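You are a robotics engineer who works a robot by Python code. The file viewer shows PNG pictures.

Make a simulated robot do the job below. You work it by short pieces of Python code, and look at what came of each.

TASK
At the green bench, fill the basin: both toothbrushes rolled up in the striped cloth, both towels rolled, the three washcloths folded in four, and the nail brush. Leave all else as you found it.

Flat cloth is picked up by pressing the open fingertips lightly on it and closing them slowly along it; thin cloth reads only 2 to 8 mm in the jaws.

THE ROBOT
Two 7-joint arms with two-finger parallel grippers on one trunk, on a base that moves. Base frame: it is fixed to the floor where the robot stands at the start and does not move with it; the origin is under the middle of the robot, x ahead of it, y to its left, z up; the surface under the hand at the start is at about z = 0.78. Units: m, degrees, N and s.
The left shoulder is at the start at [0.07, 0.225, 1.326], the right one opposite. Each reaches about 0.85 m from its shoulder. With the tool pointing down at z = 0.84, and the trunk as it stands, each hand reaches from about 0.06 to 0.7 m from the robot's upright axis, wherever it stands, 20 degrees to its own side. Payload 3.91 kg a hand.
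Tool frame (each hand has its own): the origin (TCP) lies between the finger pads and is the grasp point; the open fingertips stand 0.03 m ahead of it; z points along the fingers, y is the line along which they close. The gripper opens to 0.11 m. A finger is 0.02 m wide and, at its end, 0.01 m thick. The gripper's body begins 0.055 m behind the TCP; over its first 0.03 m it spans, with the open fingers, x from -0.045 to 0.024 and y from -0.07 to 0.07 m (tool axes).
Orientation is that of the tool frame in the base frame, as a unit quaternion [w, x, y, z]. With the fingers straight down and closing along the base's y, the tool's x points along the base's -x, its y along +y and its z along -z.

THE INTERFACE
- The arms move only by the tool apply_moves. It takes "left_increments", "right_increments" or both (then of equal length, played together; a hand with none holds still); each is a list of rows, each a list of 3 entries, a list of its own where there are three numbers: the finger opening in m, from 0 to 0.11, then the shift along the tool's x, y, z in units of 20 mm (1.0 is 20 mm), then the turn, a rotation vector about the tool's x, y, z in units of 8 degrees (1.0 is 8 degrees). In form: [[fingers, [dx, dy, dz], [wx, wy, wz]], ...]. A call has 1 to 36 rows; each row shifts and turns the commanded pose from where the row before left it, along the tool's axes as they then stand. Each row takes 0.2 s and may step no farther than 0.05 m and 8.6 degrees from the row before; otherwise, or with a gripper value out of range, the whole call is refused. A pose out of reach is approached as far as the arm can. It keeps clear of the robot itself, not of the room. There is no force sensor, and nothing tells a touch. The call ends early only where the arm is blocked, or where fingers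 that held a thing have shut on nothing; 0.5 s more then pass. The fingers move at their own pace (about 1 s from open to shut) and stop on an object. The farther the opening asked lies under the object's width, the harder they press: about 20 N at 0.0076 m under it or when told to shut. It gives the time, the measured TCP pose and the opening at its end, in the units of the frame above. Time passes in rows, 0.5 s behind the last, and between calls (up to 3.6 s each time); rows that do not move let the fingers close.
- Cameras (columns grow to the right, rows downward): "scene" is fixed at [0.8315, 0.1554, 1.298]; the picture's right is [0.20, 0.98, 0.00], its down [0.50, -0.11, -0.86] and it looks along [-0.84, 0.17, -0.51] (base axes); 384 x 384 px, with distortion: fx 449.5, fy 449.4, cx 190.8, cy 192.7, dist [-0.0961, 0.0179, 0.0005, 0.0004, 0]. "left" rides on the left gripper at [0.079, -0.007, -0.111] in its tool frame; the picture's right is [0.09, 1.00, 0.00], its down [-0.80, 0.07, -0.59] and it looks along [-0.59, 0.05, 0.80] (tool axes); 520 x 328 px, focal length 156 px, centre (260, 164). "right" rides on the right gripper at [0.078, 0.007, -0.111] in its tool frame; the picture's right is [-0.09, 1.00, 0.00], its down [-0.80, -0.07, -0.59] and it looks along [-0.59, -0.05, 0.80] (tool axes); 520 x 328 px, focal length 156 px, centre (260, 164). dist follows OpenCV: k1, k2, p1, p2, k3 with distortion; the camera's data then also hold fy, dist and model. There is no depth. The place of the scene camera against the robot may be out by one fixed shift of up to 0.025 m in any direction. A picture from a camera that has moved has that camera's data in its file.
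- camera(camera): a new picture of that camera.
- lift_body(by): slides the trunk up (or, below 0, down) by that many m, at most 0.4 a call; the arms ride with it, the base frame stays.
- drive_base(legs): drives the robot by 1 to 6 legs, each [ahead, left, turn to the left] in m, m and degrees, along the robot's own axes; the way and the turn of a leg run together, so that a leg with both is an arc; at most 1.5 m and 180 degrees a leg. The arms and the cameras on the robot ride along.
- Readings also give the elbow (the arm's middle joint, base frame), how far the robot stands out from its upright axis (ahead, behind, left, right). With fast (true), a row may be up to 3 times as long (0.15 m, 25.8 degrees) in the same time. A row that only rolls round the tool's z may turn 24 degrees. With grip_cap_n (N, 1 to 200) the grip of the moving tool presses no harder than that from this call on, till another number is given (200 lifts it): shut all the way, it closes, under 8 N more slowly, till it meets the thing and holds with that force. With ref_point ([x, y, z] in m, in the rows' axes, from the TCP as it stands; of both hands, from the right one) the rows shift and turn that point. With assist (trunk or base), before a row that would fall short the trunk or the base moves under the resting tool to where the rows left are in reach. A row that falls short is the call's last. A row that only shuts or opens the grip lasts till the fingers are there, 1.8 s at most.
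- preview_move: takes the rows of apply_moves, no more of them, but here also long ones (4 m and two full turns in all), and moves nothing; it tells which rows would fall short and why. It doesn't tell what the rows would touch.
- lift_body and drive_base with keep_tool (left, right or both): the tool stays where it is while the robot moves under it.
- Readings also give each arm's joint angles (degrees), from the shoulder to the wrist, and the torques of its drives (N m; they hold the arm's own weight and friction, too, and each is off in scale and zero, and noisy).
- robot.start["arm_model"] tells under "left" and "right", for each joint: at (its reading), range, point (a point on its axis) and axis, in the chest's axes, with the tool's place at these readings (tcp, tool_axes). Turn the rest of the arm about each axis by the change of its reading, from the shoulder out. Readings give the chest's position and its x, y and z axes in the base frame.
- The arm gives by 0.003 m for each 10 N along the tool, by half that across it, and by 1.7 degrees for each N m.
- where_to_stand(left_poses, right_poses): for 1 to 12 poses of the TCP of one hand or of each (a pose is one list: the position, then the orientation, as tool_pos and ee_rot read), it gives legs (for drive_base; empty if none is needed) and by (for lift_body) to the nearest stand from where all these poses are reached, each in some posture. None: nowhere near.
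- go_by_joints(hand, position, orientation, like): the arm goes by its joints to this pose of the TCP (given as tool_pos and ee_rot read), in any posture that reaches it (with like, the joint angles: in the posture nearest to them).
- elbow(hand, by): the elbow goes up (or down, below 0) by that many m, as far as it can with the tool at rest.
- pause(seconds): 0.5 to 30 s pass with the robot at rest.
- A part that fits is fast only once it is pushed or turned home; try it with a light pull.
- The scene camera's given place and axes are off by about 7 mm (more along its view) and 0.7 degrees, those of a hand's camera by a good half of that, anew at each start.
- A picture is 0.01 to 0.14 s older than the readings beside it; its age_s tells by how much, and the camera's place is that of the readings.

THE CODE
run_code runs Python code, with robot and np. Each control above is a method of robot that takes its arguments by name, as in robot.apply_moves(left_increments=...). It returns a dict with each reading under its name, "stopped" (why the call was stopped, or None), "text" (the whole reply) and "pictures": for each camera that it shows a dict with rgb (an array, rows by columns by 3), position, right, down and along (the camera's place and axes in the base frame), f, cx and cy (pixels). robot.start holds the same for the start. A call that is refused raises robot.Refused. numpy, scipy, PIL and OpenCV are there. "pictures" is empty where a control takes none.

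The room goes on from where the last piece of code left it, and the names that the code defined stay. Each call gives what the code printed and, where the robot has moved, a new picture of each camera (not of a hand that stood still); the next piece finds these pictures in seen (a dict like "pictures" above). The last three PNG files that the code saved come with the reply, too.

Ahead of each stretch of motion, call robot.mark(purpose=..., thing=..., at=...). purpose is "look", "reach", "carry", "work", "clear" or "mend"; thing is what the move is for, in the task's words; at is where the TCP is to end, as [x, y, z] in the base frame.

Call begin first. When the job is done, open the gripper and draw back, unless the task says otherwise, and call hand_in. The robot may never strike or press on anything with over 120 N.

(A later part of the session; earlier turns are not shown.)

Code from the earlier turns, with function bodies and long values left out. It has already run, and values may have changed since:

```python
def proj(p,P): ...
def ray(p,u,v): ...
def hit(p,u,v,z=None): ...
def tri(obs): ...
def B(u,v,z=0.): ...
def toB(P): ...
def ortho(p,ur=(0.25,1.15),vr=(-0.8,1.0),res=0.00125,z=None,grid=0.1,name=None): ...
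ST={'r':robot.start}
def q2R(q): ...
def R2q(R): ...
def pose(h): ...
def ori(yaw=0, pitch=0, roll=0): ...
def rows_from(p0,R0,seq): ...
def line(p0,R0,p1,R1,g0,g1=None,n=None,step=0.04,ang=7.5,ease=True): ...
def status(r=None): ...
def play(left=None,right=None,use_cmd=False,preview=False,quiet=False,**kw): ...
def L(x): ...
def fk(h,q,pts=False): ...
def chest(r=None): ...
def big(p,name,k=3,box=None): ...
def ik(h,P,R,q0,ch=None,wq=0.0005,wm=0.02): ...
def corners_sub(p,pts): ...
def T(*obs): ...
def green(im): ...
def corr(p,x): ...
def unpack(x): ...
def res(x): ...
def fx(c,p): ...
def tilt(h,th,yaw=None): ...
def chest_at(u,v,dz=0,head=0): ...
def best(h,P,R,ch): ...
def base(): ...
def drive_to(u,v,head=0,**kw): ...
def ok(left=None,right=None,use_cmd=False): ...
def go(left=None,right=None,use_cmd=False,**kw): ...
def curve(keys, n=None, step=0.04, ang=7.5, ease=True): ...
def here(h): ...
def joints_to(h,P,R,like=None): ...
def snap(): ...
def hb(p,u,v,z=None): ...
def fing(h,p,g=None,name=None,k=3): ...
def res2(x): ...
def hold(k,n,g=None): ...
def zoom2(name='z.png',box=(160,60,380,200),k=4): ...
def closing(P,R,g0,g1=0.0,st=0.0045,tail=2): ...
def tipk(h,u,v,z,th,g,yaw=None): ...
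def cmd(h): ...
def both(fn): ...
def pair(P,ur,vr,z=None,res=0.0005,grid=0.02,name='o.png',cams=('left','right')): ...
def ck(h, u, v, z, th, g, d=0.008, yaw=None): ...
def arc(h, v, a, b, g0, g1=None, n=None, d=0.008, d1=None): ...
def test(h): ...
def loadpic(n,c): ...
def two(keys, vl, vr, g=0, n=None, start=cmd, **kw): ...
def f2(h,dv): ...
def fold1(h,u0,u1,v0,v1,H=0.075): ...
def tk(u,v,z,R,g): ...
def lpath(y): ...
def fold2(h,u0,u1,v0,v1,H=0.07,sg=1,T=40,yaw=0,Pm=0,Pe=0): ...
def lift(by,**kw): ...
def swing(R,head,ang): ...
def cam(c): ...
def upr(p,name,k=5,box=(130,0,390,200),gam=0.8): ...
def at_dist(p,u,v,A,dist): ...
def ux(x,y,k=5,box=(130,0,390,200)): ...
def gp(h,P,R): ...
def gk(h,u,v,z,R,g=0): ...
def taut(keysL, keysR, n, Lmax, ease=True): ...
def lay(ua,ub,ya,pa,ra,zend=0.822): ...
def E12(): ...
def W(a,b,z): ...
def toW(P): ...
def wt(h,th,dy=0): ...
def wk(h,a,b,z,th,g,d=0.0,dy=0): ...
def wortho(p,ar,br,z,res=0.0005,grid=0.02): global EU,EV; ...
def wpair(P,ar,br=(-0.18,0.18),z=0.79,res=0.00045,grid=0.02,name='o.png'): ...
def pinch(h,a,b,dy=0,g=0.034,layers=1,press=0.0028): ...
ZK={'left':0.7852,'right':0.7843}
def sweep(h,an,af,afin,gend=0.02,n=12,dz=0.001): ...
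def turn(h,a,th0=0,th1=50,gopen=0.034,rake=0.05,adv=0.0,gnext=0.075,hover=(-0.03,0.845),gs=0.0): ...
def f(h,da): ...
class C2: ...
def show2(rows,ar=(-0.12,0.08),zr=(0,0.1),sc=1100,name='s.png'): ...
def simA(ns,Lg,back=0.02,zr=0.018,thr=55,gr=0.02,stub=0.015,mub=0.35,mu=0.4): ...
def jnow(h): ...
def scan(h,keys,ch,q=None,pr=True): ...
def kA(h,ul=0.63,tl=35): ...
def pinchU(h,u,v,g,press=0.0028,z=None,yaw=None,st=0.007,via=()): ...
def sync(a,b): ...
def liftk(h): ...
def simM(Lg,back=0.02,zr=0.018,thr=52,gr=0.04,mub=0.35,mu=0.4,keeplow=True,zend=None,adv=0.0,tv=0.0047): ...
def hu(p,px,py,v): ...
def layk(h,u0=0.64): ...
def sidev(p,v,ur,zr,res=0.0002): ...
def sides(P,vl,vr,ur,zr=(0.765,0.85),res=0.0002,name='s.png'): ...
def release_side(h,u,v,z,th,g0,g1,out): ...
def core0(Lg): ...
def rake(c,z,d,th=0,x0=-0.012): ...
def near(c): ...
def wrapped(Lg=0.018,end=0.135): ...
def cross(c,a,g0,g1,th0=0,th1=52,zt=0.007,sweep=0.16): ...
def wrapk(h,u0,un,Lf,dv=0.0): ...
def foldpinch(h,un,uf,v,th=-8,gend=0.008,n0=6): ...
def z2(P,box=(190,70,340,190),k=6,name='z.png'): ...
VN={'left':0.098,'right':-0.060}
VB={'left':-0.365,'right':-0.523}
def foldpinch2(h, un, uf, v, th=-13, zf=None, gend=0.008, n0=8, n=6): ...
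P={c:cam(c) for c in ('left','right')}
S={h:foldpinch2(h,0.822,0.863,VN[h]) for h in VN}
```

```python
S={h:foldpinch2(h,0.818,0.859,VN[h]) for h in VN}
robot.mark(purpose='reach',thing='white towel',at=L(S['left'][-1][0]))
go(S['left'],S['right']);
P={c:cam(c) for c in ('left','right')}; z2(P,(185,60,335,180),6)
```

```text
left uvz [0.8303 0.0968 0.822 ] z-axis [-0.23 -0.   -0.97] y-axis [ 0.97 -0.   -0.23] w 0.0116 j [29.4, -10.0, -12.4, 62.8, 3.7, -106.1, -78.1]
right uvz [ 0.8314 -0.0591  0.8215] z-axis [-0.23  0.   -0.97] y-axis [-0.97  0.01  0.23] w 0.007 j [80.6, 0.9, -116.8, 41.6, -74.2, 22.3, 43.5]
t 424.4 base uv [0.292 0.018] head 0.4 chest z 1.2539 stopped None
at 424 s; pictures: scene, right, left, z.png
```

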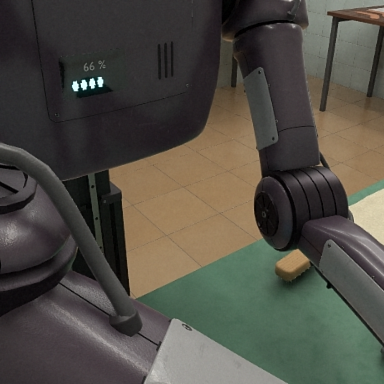

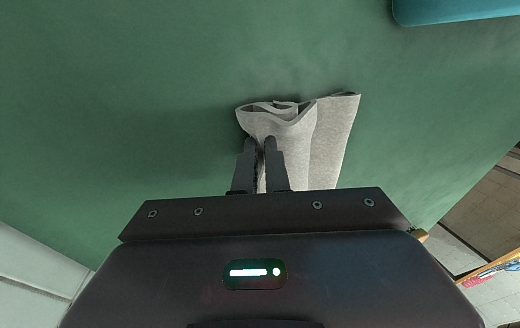

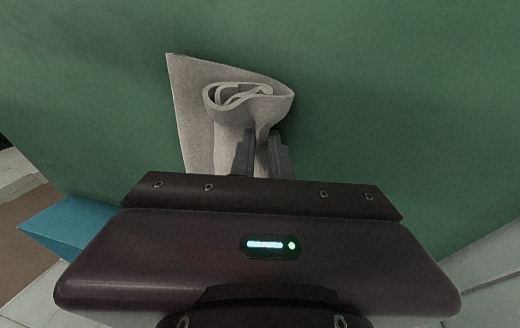

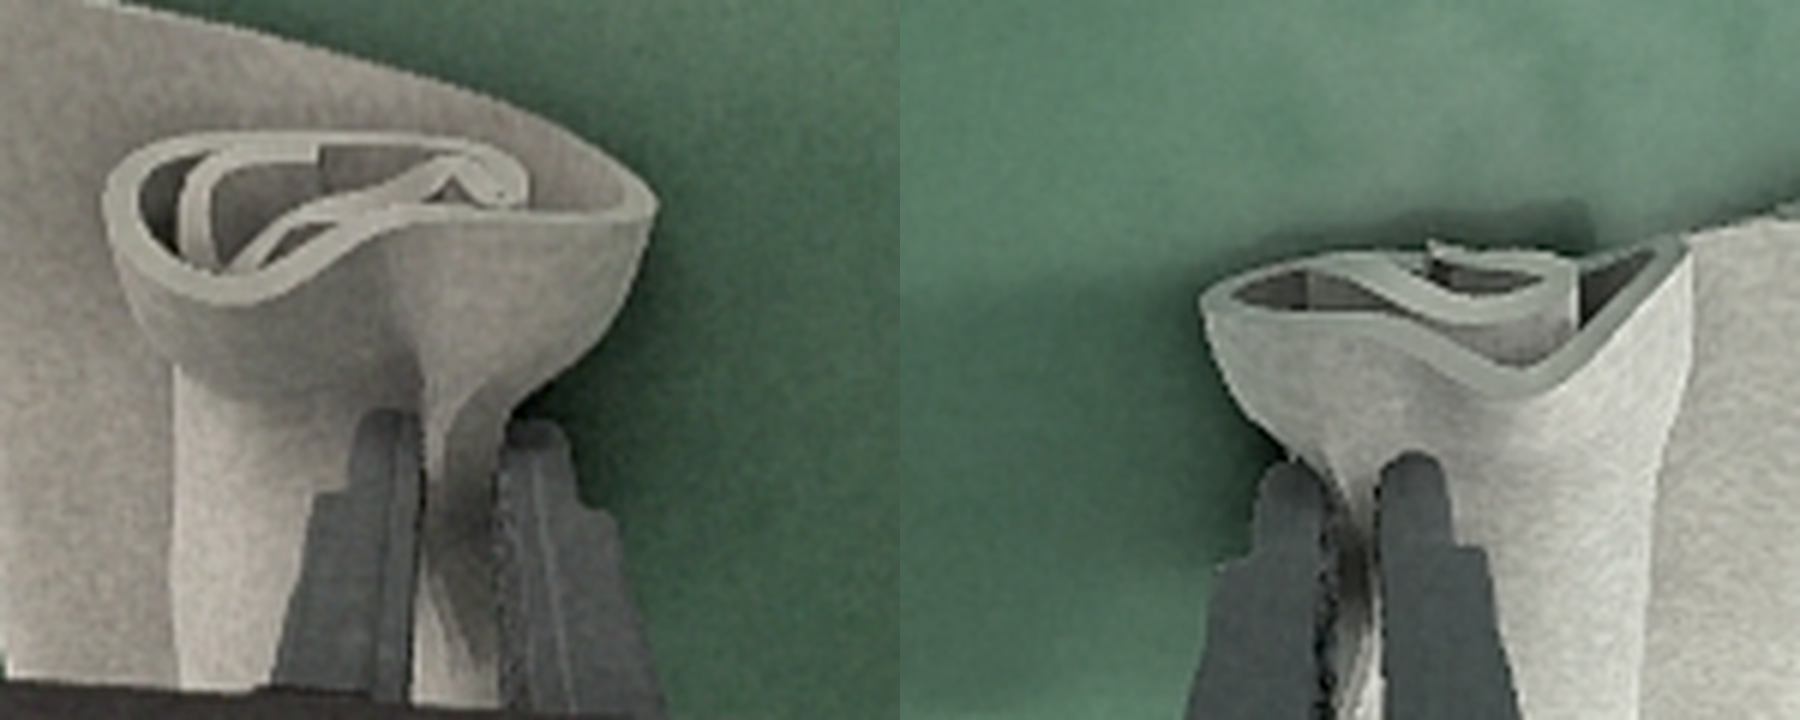

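```python
S={h:curve([cmd(h),tipk(h,0.818,VN[h],0.812,-6,0),tipk(h,0.79,VN[h],0.852,12,0)],n=7) for h in VN}
robot.mark(purpose='work',thing='white towel',at=L(S['left'][-1][0]))
go(S['left'],S['right'],use_cmd=True);
P={c:cam(c) for c in ('left','right')}; z2(P,(185,60,335,180),6)
```

```text
left uvz [0.7841 0.0979 0.8812] z-axis [ 0.2   0.   -0.98] y-axis [ 0.98 -0.    0.2 ] w 0.0097 j [10.1, 1.7, -25.2, 102.1, 4.5, -99.7, -69.6]
right uvz [ 0.784  -0.0603  0.8813] z-axis [ 0.2   0.   -0.98] y-axis [-0.98  0.   -0.2 ] w 0.0051 j [88.1, 25.2, -108.6, 95.9, -66.9, -14.9, 70.2]
t 426.4 base uv [0.292 0.018] head 0.4 chest z 1.2538 stopped None
at 426 s; pictures: scene, right, left, z.png
```

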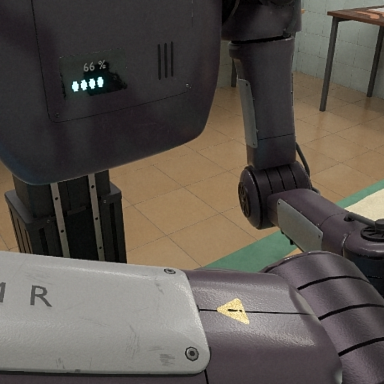

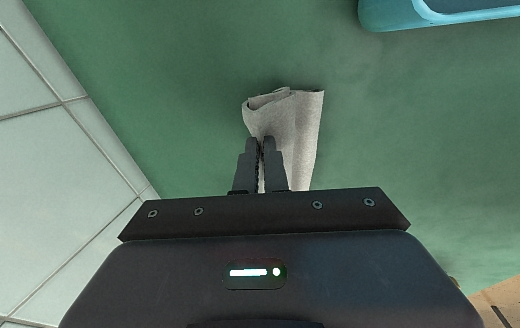

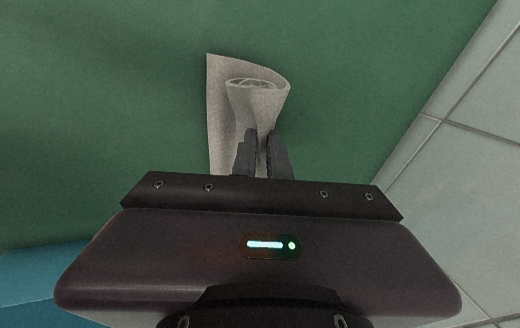

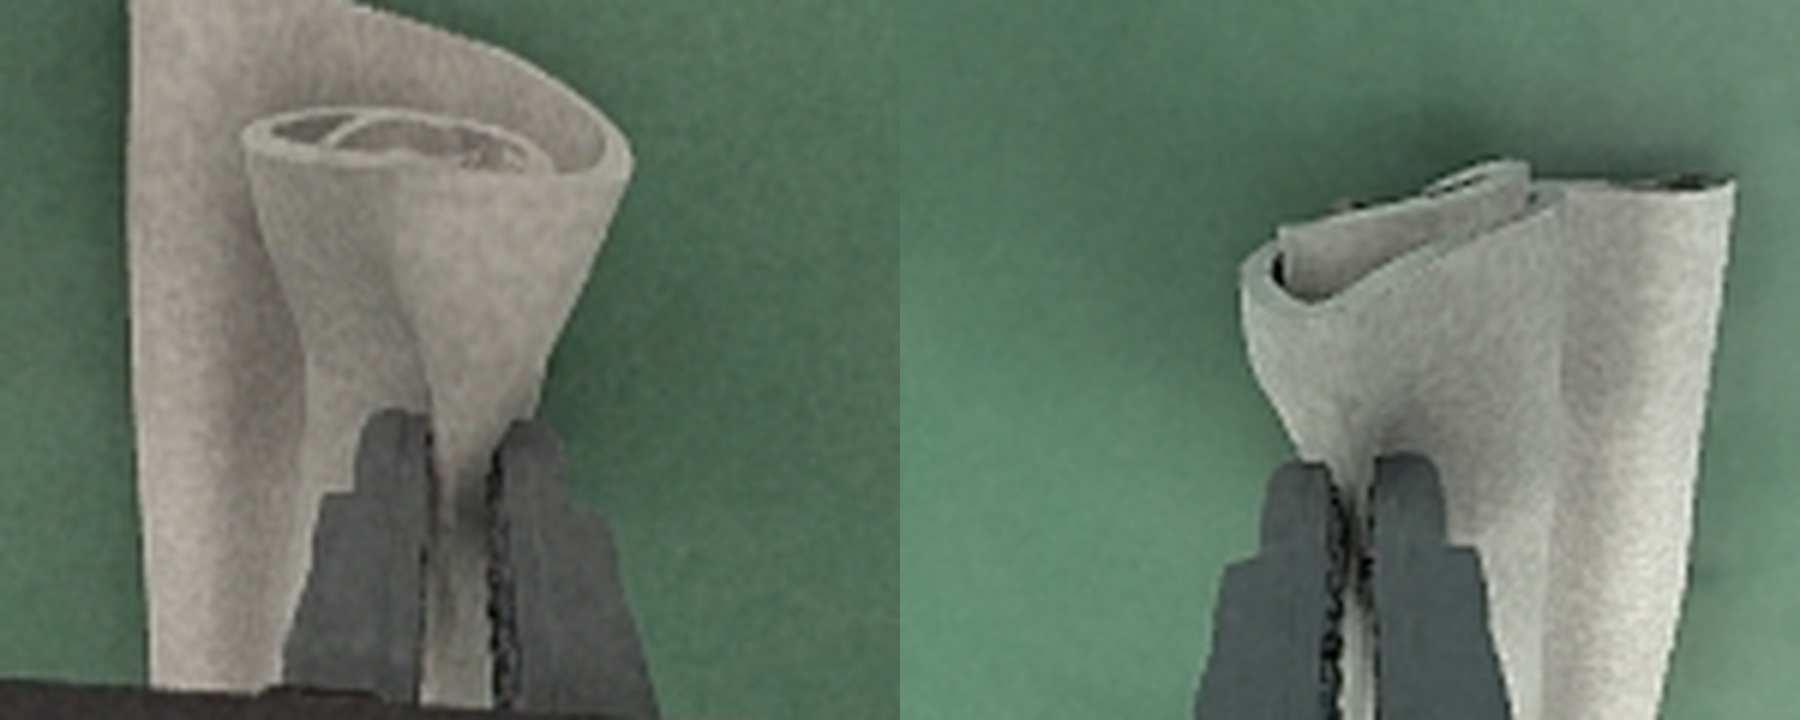

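```python
S={h:curve([cmd(h),tipk(h,0.752,VN[h],0.843,26,0),tipk(h,0.722,VN[h],0.806,38,0)],n=8) for h in VN}
robot.mark(purpose='work',thing='white towel',at=L(S['left'][-1][0]))
go(S['left'],S['right'],use_cmd=True);
P={c:cam(c) for c in ('left','right')}; z2(P,(185,60,335,180),6)
```

```text
left uvz [0.7032 0.0983 0.8323] z-axis [ 0.62 -0.01 -0.79] y-axis [0.79 0.   0.62] w 0.0095 j [18.3, 39.0, -74.9, 116.2, 32.0, -70.7, -42.4]
right uvz [ 0.7022 -0.0579  0.8327] z-axis [ 0.62  0.   -0.78] y-axis [-0.78  0.   -0.62] w 0.0051 j [79.9, 23.9, -123.0, 114.2, -54.5, -61.7, 84.0]
t 428.5 base uv [0.292 0.018] head 0.3 chest z 1.2544 stopped None
at 429 s; pictures: scene, right, left, z.png
```

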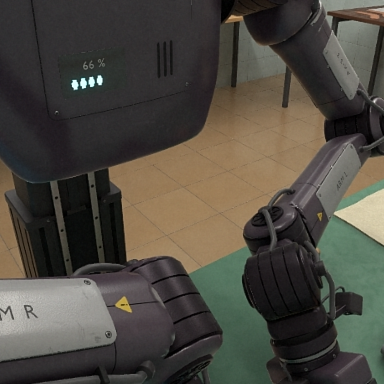

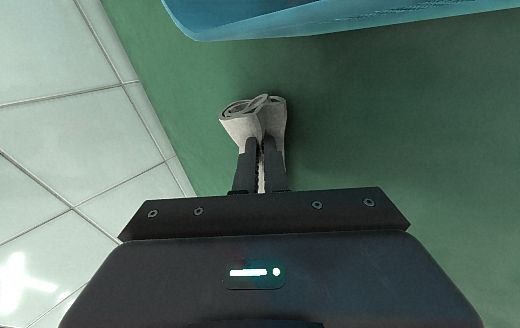

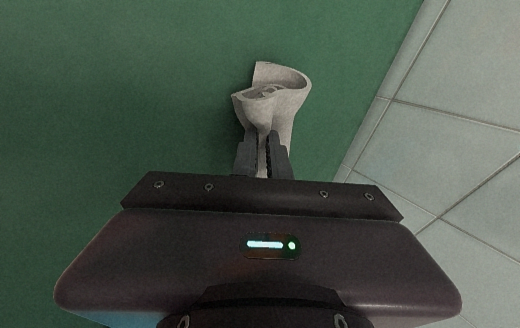

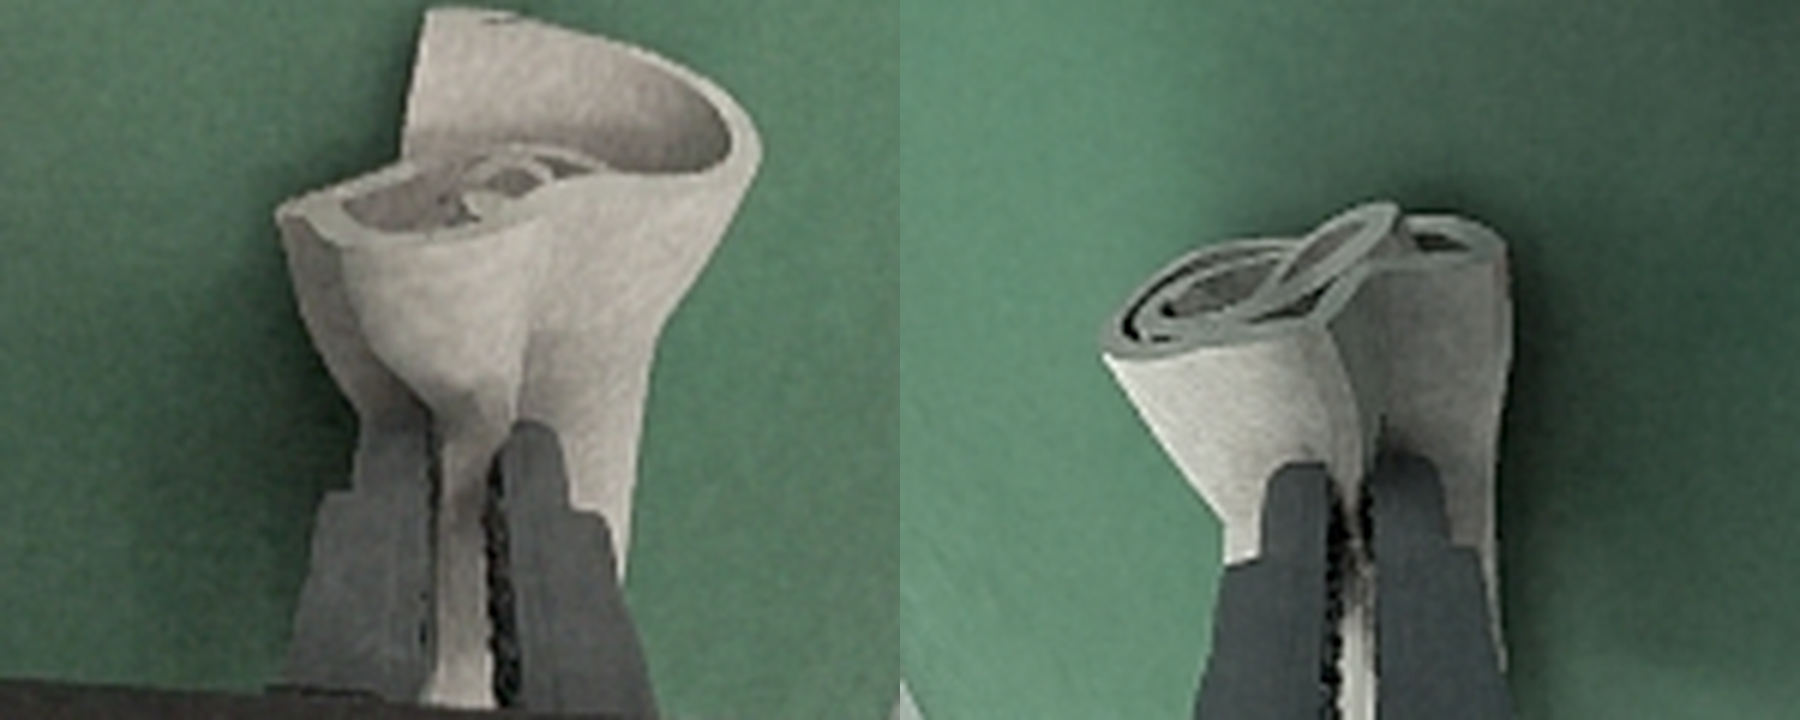

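```python
S={}
for h in VN:
    v=VN[h]; z=0.8075; c,s_=np.cos(np.radians(38)),np.sin(np.radians(38))
    s=[tipk(h,0.722+c*(g-0.008)/2*0.5,v,z+s_*(g-0.008)/2,38,g) for g in (0.016,0.026,0.036)]; s+=hold(s[-1],1)
    s+=curve([s[-1],tipk(h,0.712,v,0.845,33,0.045),tipk(h,0.735,v+0.002,0.862,6,0.09)],n=8); S[h]=s
robot.mark(purpose='clear',thing='white towel',at=L(S['left'][-1][0]))
go(S['left'],S['right'],use_cmd=True);
P={c:cam(c) for c in ('left','right')}; z2(P,(185,55,335,175),6); pair(P,(0.64,0.86),(-0.15,0.2),0.795)
```

```text
left uvz [0.7325 0.1003 0.8921] z-axis [ 0.1  -0.   -0.99] y-axis [ 0.99 -0.    0.1 ] w 0.0894 j [6.6, 4.4, -28.8, 109.9, 13.6, -108.5, -74.4]
right uvz [ 0.7325 -0.0579  0.8924] z-axis [ 0.11 -0.   -0.99] y-axis [-0.99 -0.   -0.11] w 0.0902 j [88.6, 27.0, -106.5, 103.7, -72.1, -11.4, 76.2]
t 431.4 base uv [0.292 0.018] head 0.4 chest z 1.2526 stopped None
at 431 s; pictures: scene, right, left, z.png, o.png
```

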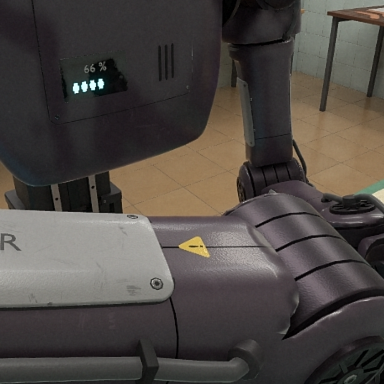

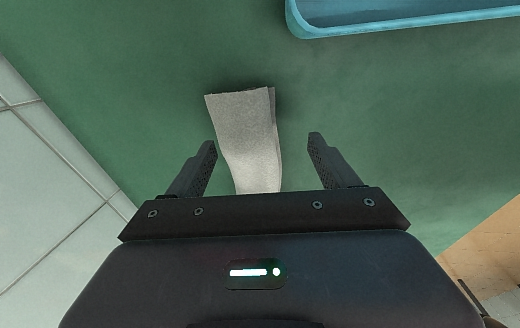

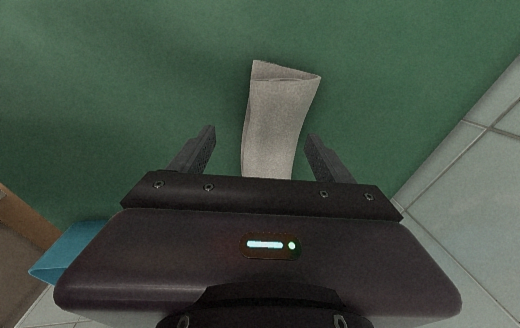

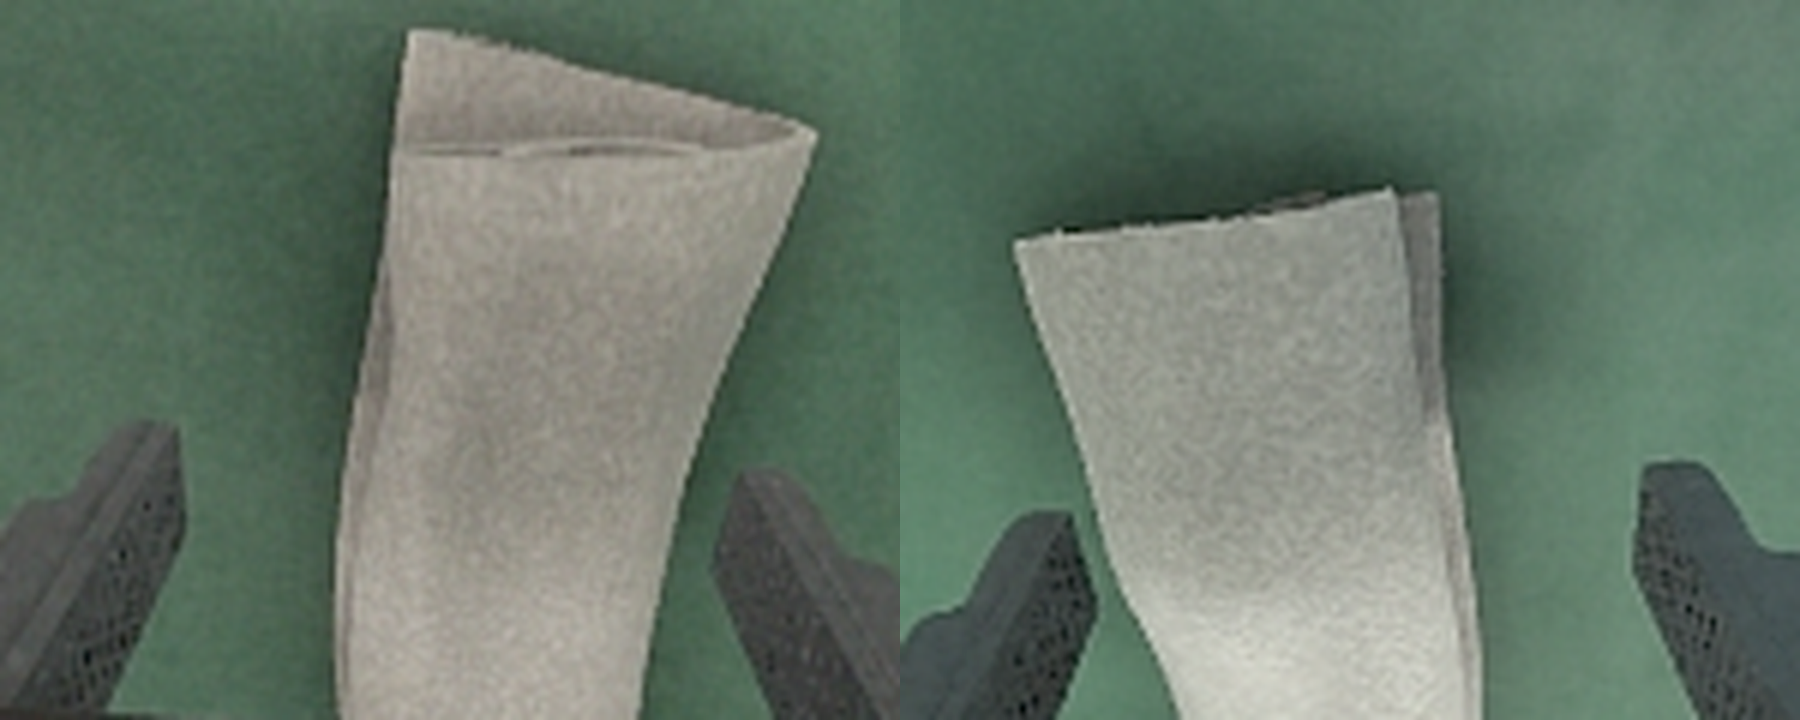

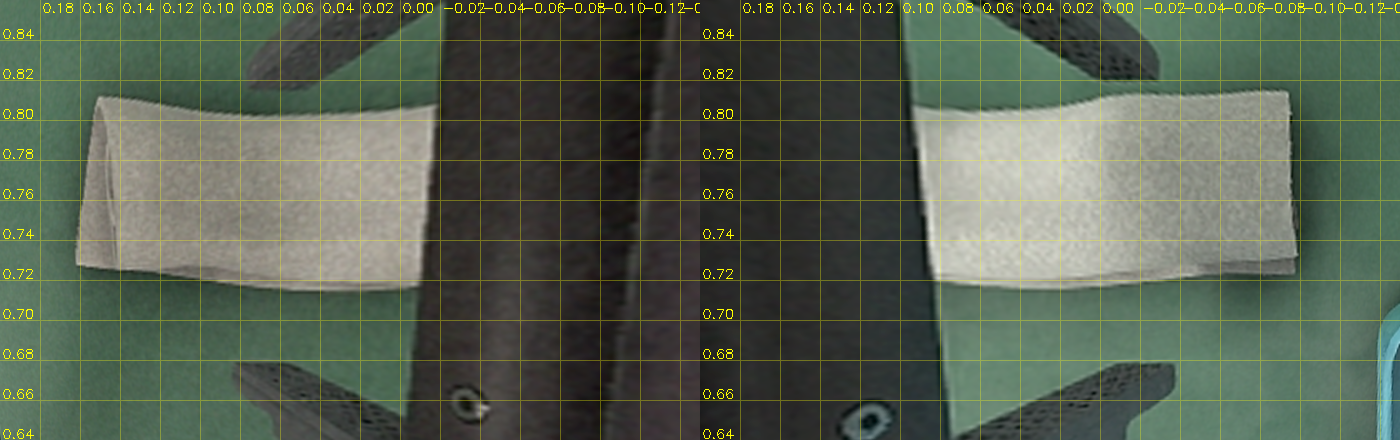

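```python
def elbows(h,keys,ch):
    q=jnow(h); out=[]
    for k in keys:
        q,e,ea,m=ik(h,k[0],k[1],q,ch); p,R_,Pj,A=fk(h,q,True); el=toB(ch[0]+ch[1]@Pj[3]); print('  ',h,toB(k[0]).round(2),q.round(0),round(e,4),round(m,1),'elbow',el.round(2))
VB={'left':-0.308,'right':-0.466}
for bu,bv,dz,hd in ((0.2,-0.178,-0.01,0),(0.2,-0.15,-0.01,-15),(0.22,-0.12,0.0,-25)):
    print(bu,bv,dz,hd)
    for h in VN: elbows(h,[tipk(h,0.64,VB[h]+0.1,1.04,35,0),tipk(h,0.60,VB[h],0.97,30,0),tipk(h,0.675,VB[h],0.88,25,0),tipk(h,0.668,VB[h],0.825,45,0)],chest_at(bu,bv,dz,hd))
```

```text
0.2 -0.178 -0.01 0
   left [ 0.62 -0.21  1.06] [  28.   14.  -61.  121.    3. -105.  -31.] 0.0 9.6 elbow [0.42 0.1  1.06]
   left [ 0.58 -0.31  1.  ] [  31.    1.  -74.  103.    4. -102.  -20.] 0.0 13.0 elbow [0.43 0.03 1.06]
   left [ 0.66 -0.31  0.91] [ 29.  -4. -60.  80. -21. -85.  -8.] 0.0 19.3 elbow [0.42 0.01 1.06]
   left [ 0.65 -0.31  0.85] [ 37.  -0. -97.  74.  30. -73. -22.] 0.0 22.6 elbow [0.45 0.03 1.07]
   right [ 0.62 -0.37  1.06] [ 107.   57. -114.  138.  -69.  -35.   77.] 0.0 5.6 elbow [ 0.44 -0.64  1.36]
   right [ 0.58 -0.47  1.  ] [ 27.  89. -50. 137. -49. -37.  34.] 0.0 6.8 elbow [ 0.29 -0.7   1.3 ]
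   right [ 0.66 -0.47  0.91] [ 43.  69. -69. 111. -48. -36.  23.] 0.0 32.6 elbow [ 0.36 -0.68  1.23]
   right [ 0.65 -0.47  0.85] [  7.  66. -59. 109.  12. -37. -19.] 0.0 35.0 elbow [ 0.3  -0.67  1.18]
0.2 -0.15 -0.01 -15
   left [ 0.62 -0.21  1.06] [  24.   23.  -54.  127.    1. -110.  -21.] 0.0 4.8 elbow [0.47 0.11 1.06]
   left [ 0.58 -0.31  1.  ] [  29.    9.  -68.  108.    2. -106.  -12.] 0.0 8.5 elbow [0.48 0.04 1.06]
   left [ 0.66 -0.31  0.91] [ 24.   6. -55.  89.  -4. -89. -17.] 0.0 25.6 elbow [0.46 0.03 1.05]
   left [ 0.65 -0.31  0.85] [ 46.  10. -95.  82. -17. -82.  33.] 0.0 32.7 elbow [0.54 0.02 1.11]
   right [ 0.62 -0.37  1.06] [ 101.   44. -107.  127.  -63.  -31.   62.] 0.0 17.1 elbow [ 0.38 -0.63  1.35]
   right [ 0.58 -0.47  1.  ] [ 67.  68. -84. 125. -56. -33.  29.] 0.0 18.8 elbow [ 0.25 -0.68  1.27]
   right [ 0.66 -0.47  0.91] [ 58.  50. -81.  98. -51. -32.  17.] 0.0 32.9 elbow [ 0.32 -0.64  1.21]
   right [ 0.65 -0.47  0.85] [ 18.  51. -58.  99.  -4. -34. -27.] 0.0 44.5 elbow [ 0.22 -0.62  1.13]
0.22 -0.12 0.0 -25
   left [ 0.62 -0.21  1.06] [  22.   28.  -55.  131.    0. -114.  -11.] 0.0 1.1 elbow [0.53 0.12 1.08]
   left [ 0.58 -0.31  1.  ] [  28.   13.  -66.  110.    1. -109.   -3.] 0.0 5.7 elbow [0.53 0.04 1.07]
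   left [ 0.66 -0.31  0.91] [ 22.  11. -55.  93.   3. -92. -15.] 0.0 23.4 elbow [0.51 0.04 1.06]
   left [ 0.65 -0.31  0.85] [ 45.  12. -91.  81. -37. -86.  55.] 0.0 29.5 elbow [0.59 0.01 1.12]
   right [ 0.62 -0.37  1.06] [  93.   40. -102.  122.  -59.  -31.   50.] 0.0 21.9 elbow [ 0.33 -0.62  1.34]
   right [ 0.58 -0.47  1.  ] [ 68.  60. -85. 118. -54. -30.  20.] 0.0 25.7 elbow [ 0.22 -0.64  1.26]
   right [ 0.66 -0.47  0.91] [ 59.  41. -81.  90. -51. -29.   8.] 0.0 33.3 elbow [ 0.3 -0.6  1.2]
   right [ 0.65 -0.47  0.85] [ 29.  45. -68.  92.  -8. -29. -28.] 0.0 51.7 elbow [ 0.21 -0.58  1.13]
at 431 s; pictures: none, as the robot has not moved
```

```python
VN={'left':0.095,'right':-0.052}; S={}
for h,u in (('left',0.764),('right',0.769)):
    z=ZK[h]+0.006; g=0.058
    s=curve([here(h),tipk(h,u,VN[h],z+0.03,0,g),tipk(h,u,VN[h],z,0,g)],n=7)
    s+=hold(s[-1],1)+closing(*s[-1],st=0.008,tail=2); S[h]=s
robot.mark(purpose='reach',thing='white towel',at=L(S['left'][-1][0]))
go(S['left'],S['right']);
P={c:cam(c) for c in ('left','right')}; z2(P,(185,55,335,175),6)
```

```text
left uvz [0.7634 0.0942 0.8266] z-axis [ 0. -0. -1.] y-axis [ 1. -0.  0.] w 0.0235 j [10.3, -2.0, -24.0, 91.9, 11.8, -101.9, -78.0]
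right uvz [ 0.7675 -0.0505  0.8244] z-axis [-0.  0. -1.] y-axis [-1. -0.  0.] w 0.0216 j [81.1, 19.2, -108.9, 82.1, -67.1, -5.3, 63.3]
t 436.7 base uv [0.292 0.018] head 0.4 chest z 1.2527 stopped None
at 437 s; pictures: scene, right, left, z.png
```

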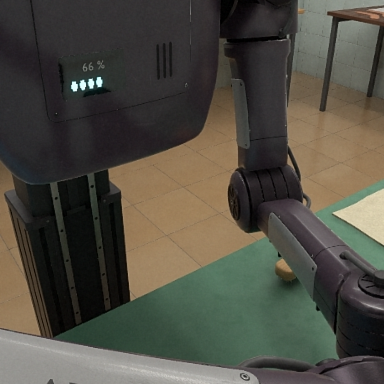

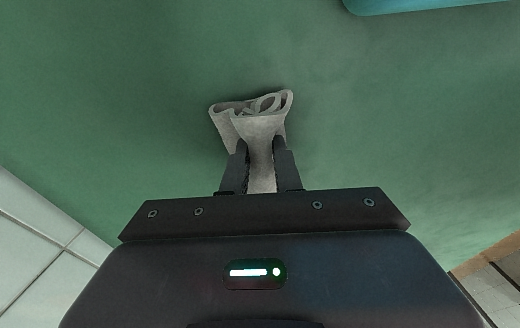

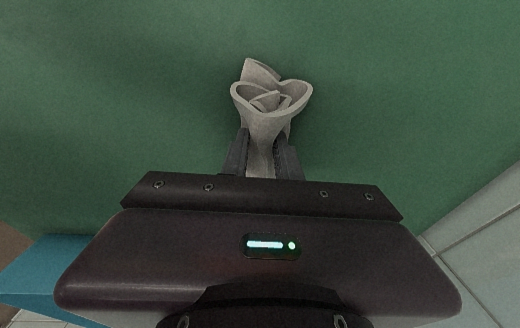

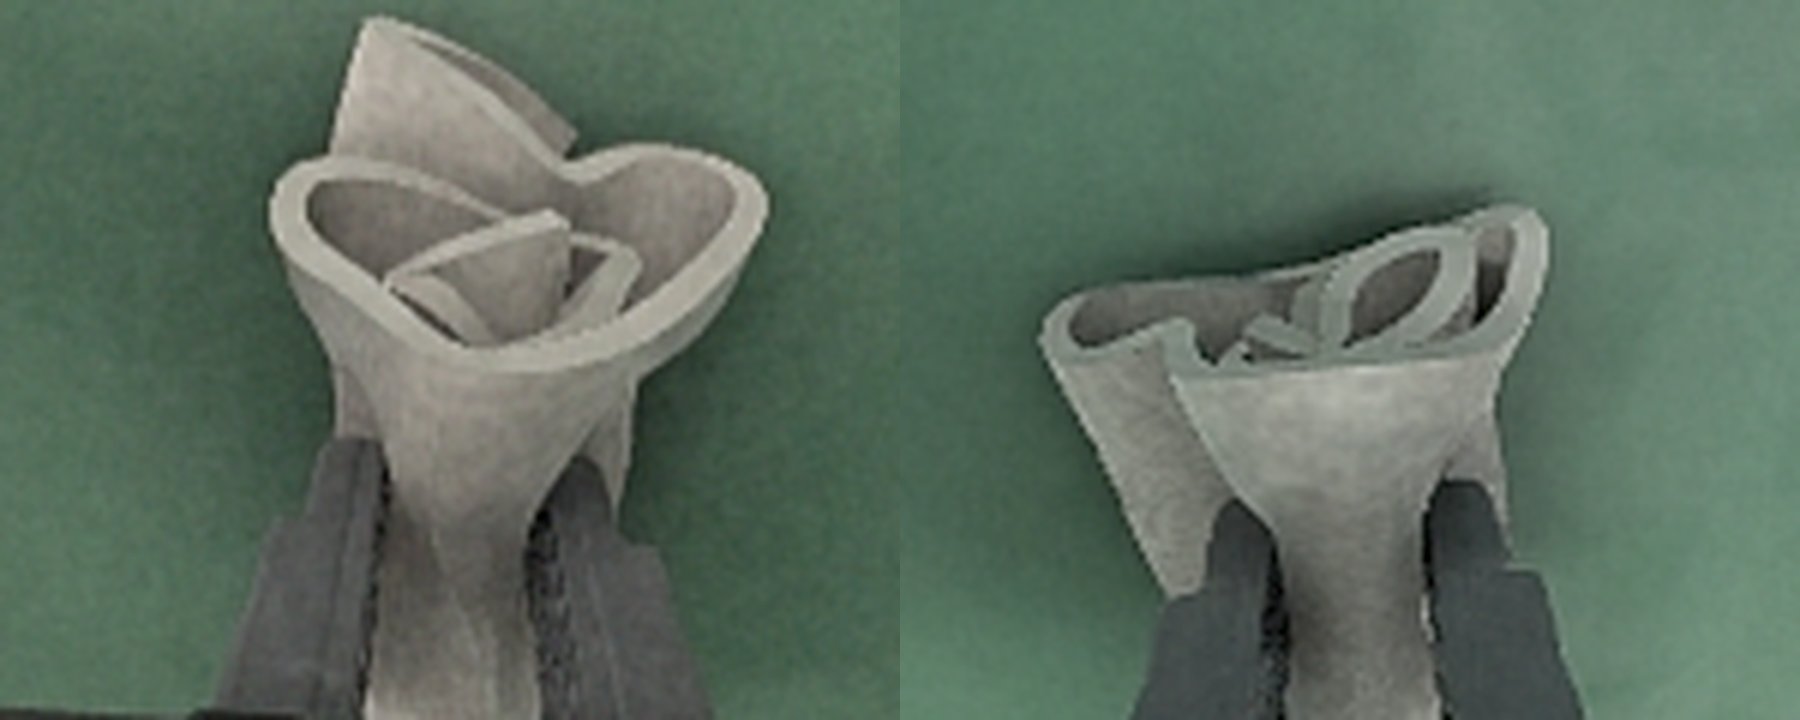

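```python
S={h:curve([cmd(h),tipk(h,0.768,VN[h],0.85,8,0),tipk(h,0.775,VN[h],0.96,28,0)],n=9) for h in VN}
robot.mark(purpose='carry',thing='white towel',at=L(B(0.65,-0.308,0.85)))
go(S['left'],S['right'],use_cmd=True);
P={c:cam(c) for c in ('left','right')}; z2(P,(185,45,335,175),6)
```

```text
left uvz [0.7606 0.0943 0.9869] z-axis [ 0.47  0.   -0.88] y-axis [0.88 0.01 0.47] w 0.0192 j [14.6, 15.4, -38.4, 122.4, 15.0, -102.7, -63.7]
right uvz [ 0.7611 -0.0521  0.9858] z-axis [ 0.46  0.   -0.89] y-axis [-0.89 -0.   -0.46] w 0.0181 j [104.7, 26.7, -110.5, 117.5, -71.5, -22.5, 89.4]
t 439.1 base uv [0.292 0.018] head 0.4 chest z 1.2538 stopped None
at 439 s; pictures: scene, right, left, z.png
```

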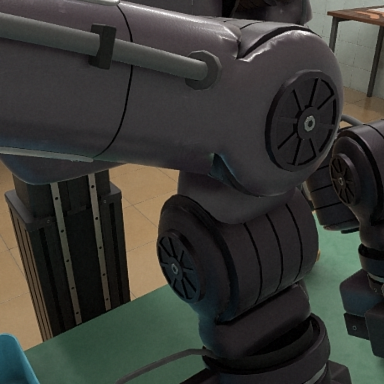

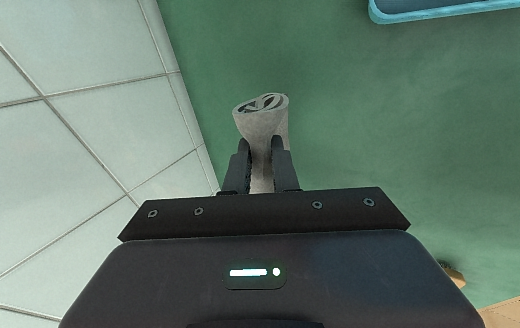

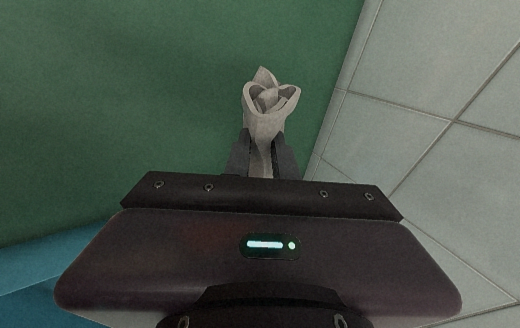

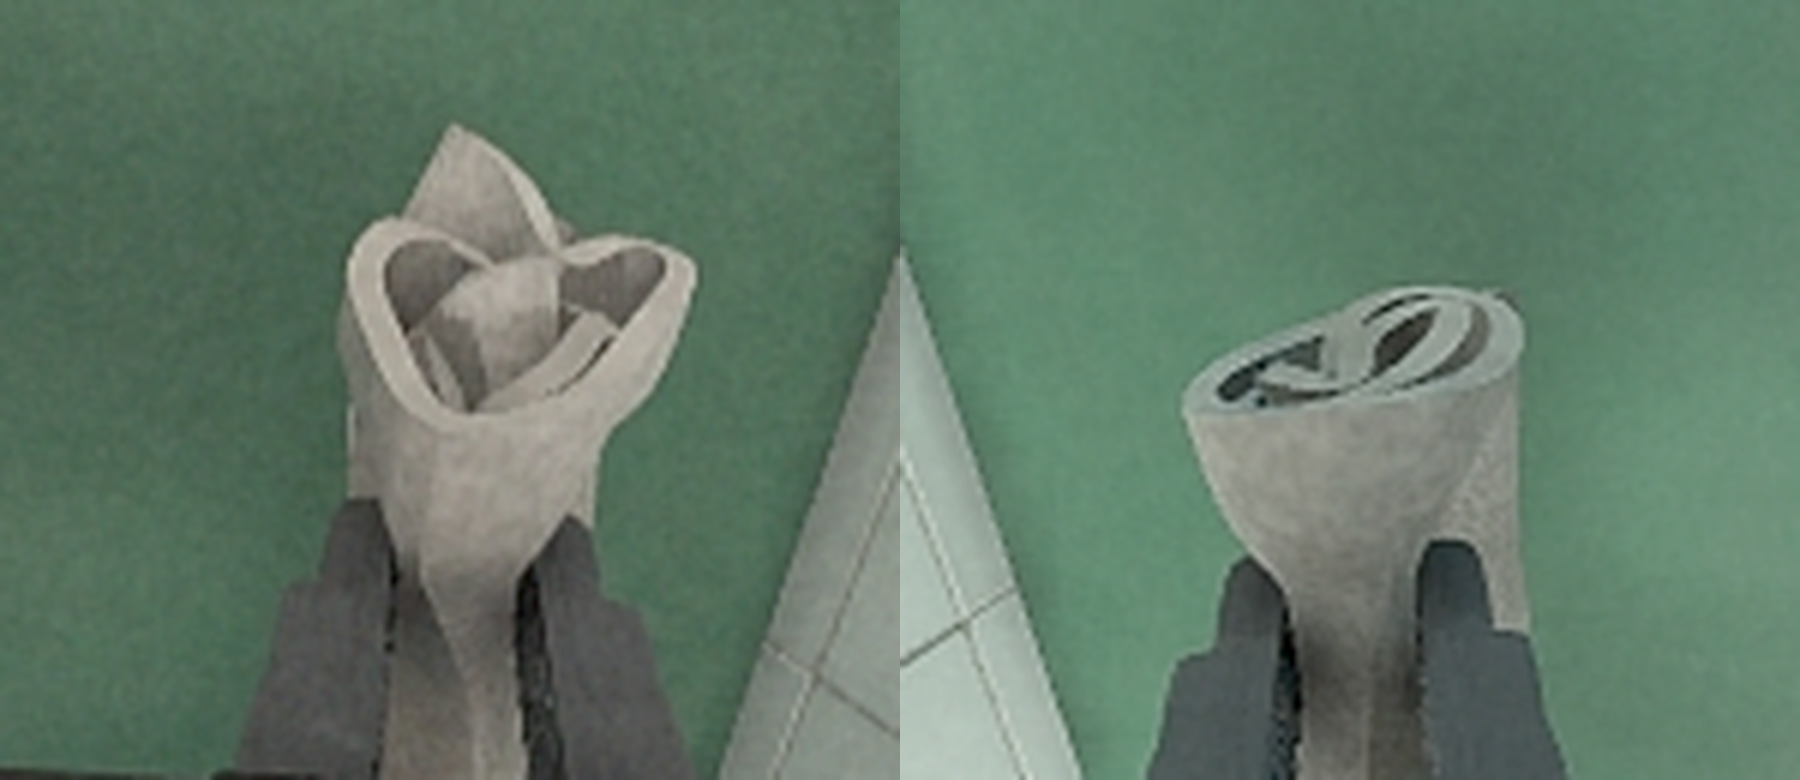

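```python
robot.mark(purpose='carry',thing='white towel',at=L(B(0.65,-0.308,0.85)))
lift(0.05)
r=drive_to(0.195,-0.17,0); print(r['stands out'])
P={c:cam(c) for c in ('left','right')}
```

```text
left uvz [0.7605 0.0949 1.0361] z-axis [ 0.47  0.   -0.89] y-axis [0.88 0.01 0.47] w 0.0192 j [14.6, 15.5, -38.5, 122.4, 15.3, -102.7, -63.8]
right uvz [ 0.7612 -0.0519  1.0359] z-axis [ 0.46  0.   -0.89] y-axis [-0.89 -0.   -0.46] w 0.0181 j [104.7, 26.7, -110.5, 117.5, -71.5, -22.5, 89.4]
t 440.6 base uv [0.292 0.018] head 0.4 chest z 1.3036 stopped None
left uvz [ 0.6642 -0.096   1.0367] z-axis [ 0.47  0.01 -0.88] y-axis [ 0.88 -0.    0.47] w 0.0192 j [14.9, 15.8, -38.9, 122.4, 15.1, -102.7, -63.3]
right uvz [ 0.6638 -0.2425  1.0363] z-axis [ 0.46 -0.   -0.89] y-axis [-0.89  0.01 -0.46] w 0.0178 j [104.7, 26.7, -110.5, 117.5, -71.5, -22.5, 89.4]
t 443.1 base uv [ 0.193 -0.168] head -0.2 chest z 1.3037 stopped None
[0.5, 0.26, 0.37, 0.41]
at 444 s; pictures: scene, right, left
```

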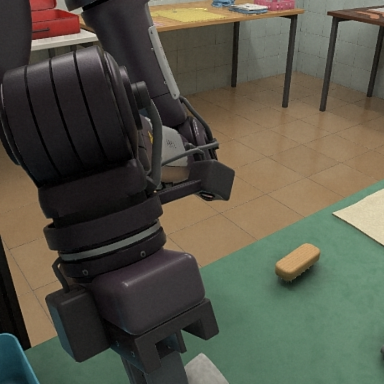

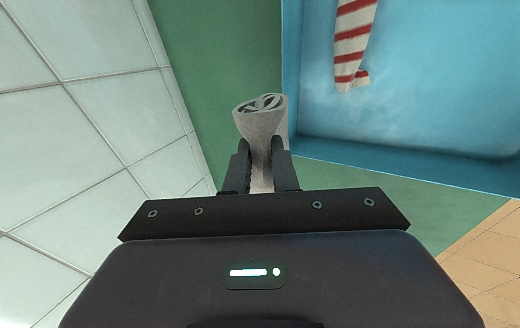

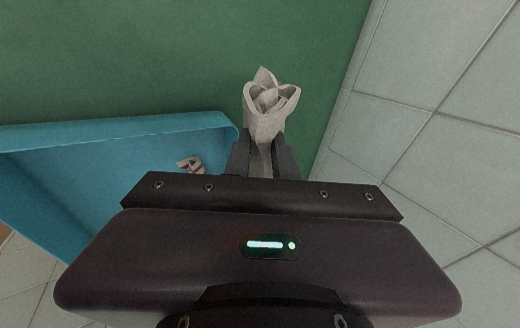

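```python
VB={'left':-0.312,'right':-0.459}
S={h:curve([here(h),tipk(h,0.672,VB[h]+0.09,0.985,26,0),tipk(h,0.665,VB[h],0.925,20,0)],n=11) for h in VB}
robot.mark(purpose='carry',thing='white towel',at=L(S['left'][-1][0]))
r=go(S['left'],S['right']); print(r['stands out'])
P={c:cam(c) for c in ('left','right')}; pair(P,(0.5,0.76),(-0.6,-0.16),0.788,res=0.00055)
```

```text
PREVIEW: left hand would fall short: row 11 (row 11: the arm would meet the robot's body; short by 0.01 m and 1.0 degrees; no clear posture reaches the last pose from here; it does with the base 0.1 m ahead and 0.0 to the left; it does with the tool turned by [6.0, -14.0, 0.0] degrees about the base axes; with assist the robot looks for a place from which the rows are in reach)
Traceback (most recent call last):
  File "code181", line 5, in <module>
    r=go(S['left'],S['right']); print(r['stands out'])
  File "code15", line 21, in go
    if not ok(left,right,use_cmd): raise Exception('not in reach')
                                   ^^^^^^^^^^^^^^^^^^^^^^^^^^^^^^^
Exception: not in reach
at 444 s; pictures: scene
```

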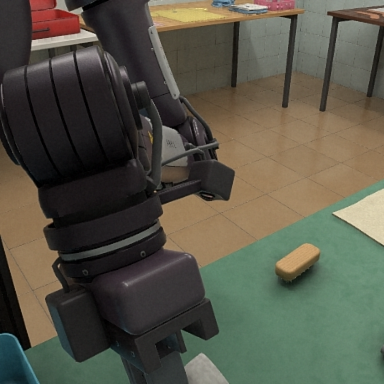

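```python
for t1,t2 in ((30,30),(34,34),(38,38)):
    S={h:curve([here(h),tipk(h,0.672,VB[h]+0.09,0.985,t1,0),tipk(h,0.665,VB[h],0.925,t2,0)],n=11) for h in VB}
    S2={h:curve([S[h][-1],tipk(h,0.672,VB[h],0.815,t2,0)],n=5) for h in VB}
    print(t1,ok(*[S[h]+S2[h] for h in VB]))
```

```text
30 True
34 True
38 True
at 444 s; pictures: scene
```

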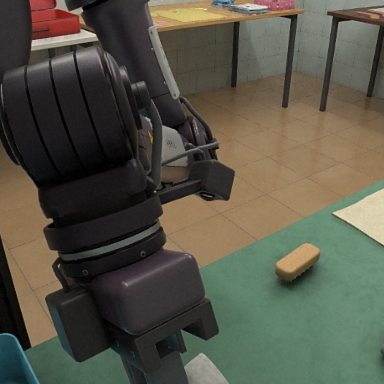

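```python
S={h:curve([here(h),tipk(h,0.672,VB[h]+0.09,0.985,31,0),tipk(h,0.66,VB[h],0.925,31,0)],n=11) for h in VB}
r=go(S['left'],S['right']); print(r['stands out'])
P={c:cam(c) for c in ('left','right')}; pair(P,(0.5,0.76),(-0.6,-0.16),0.788,res=0.00055)
```

```text
left uvz [ 0.6436 -0.3122  0.9509] z-axis [ 0.51 -0.   -0.86] y-axis [0.86 0.   0.51] w 0.0189 j [32.1, -2.4, -71.8, 89.5, 14.7, -91.9, -32.6]
right uvz [ 0.6444 -0.4587  0.9507] z-axis [ 0.52 -0.01 -0.86] y-axis [-0.86 -0.   -0.52] w 0.0178 j [93.1, 75.9, -121.1, 123.9, -39.2, -34.9, 33.0]
t 446.7 base uv [ 0.193 -0.168] head -0.2 chest z 1.3043 stopped None
[0.48, 0.26, 0.28, 0.59]
at 447 s; pictures: scene, right, left, o.png
```

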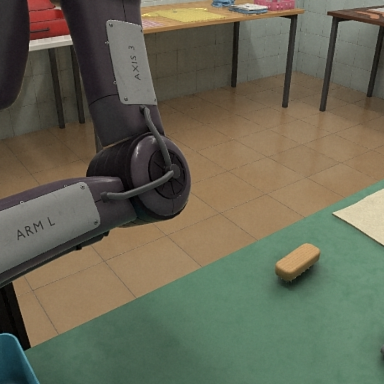

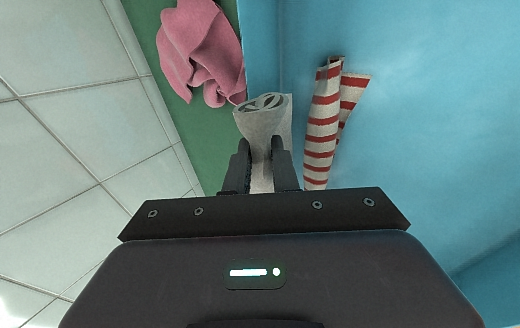

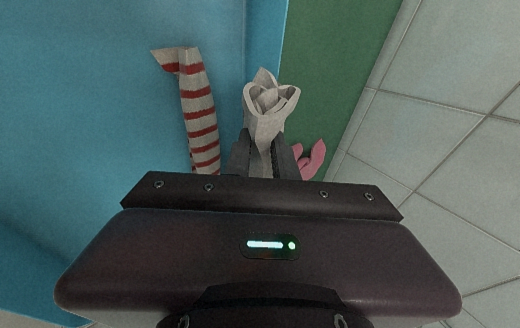

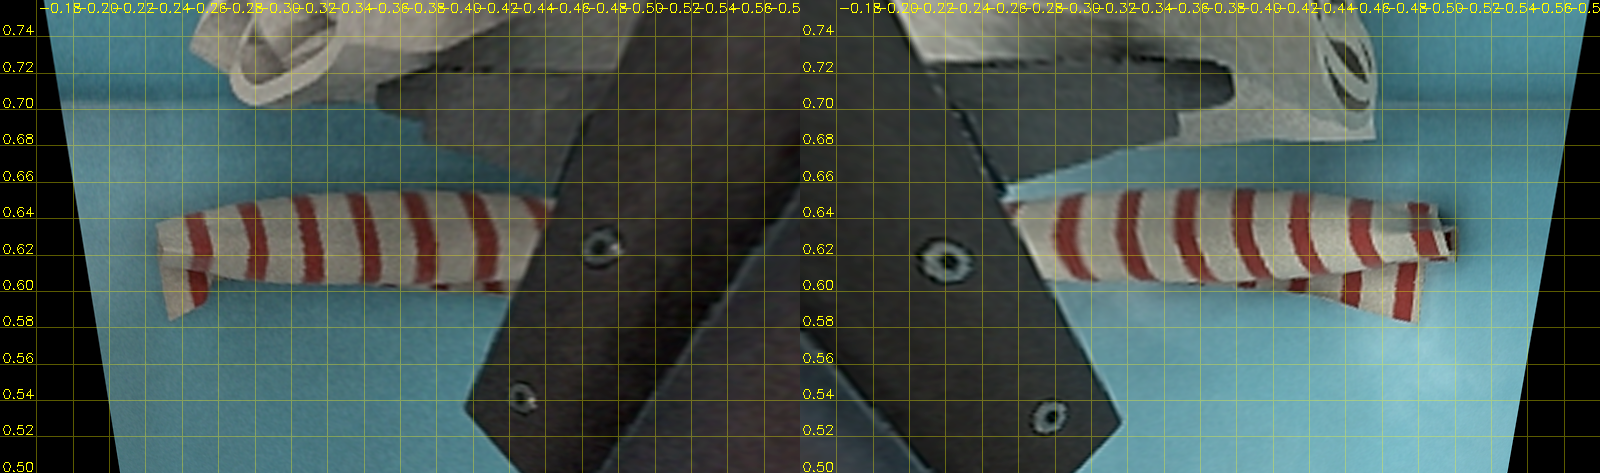

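```python
S={}
for h in VB:
    v=VB[h]
    s=curve([cmd(h),tipk(h,0.660,v,0.87,31,0),tipk(h,0.665,v,0.824,31,0)],n=7); s+=hold(s[-1],1)
    s+=[tipk(h,0.665,v,0.824+dz,31,g) for dz,g in ((0.001,0.024),(0.003,0.032),(0.006,0.04),(0.008,0.046))]; s+=hold(s[-1],1)
    s+=curve([s[-1],tipk(h,0.645,v,0.87,31,0.048),tipk(h,0.632,v,0.90,31,0.05)],n=7); S[h]=s
robot.mark(purpose='carry',thing='white towel',at=L(S['left'][6][0]))
r=go(S['left'][:8],S['right'][:8],use_cmd=True,quiet=True)
robot.mark(purpose='clear',thing='white towel',at=L(S['left'][-1][0]))
r=go(S['left'][8:],S['right'][8:],use_cmd=True)
P={c:cam(c) for c in ('left','right')}; pair(P,(0.54,0.76),(-0.6,-0.16),0.80,res=0.00055); z2(P,(170,30,370,190),4)
```

```text
left uvz [ 0.6164 -0.3113  0.9257] z-axis [ 0.51  0.   -0.86] y-axis [ 0.86 -0.    0.51] w 0.0489 j [31.5, -0.3, -77.2, 90.7, 15.7, -91.2, -28.4]
right uvz [ 0.6177 -0.4592  0.9268] z-axis [ 0.52 -0.01 -0.86] y-axis [-0.86  0.   -0.52] w 0.0497 j [83.7, 79.3, -117.8, 125.8, -32.6, -38.4, 26.8]
t 452.3 base uv [ 0.193 -0.168] head -0.2 chest z 1.3026 stopped None
at 452 s; pictures: scene, right, left, o.png, z.png
```

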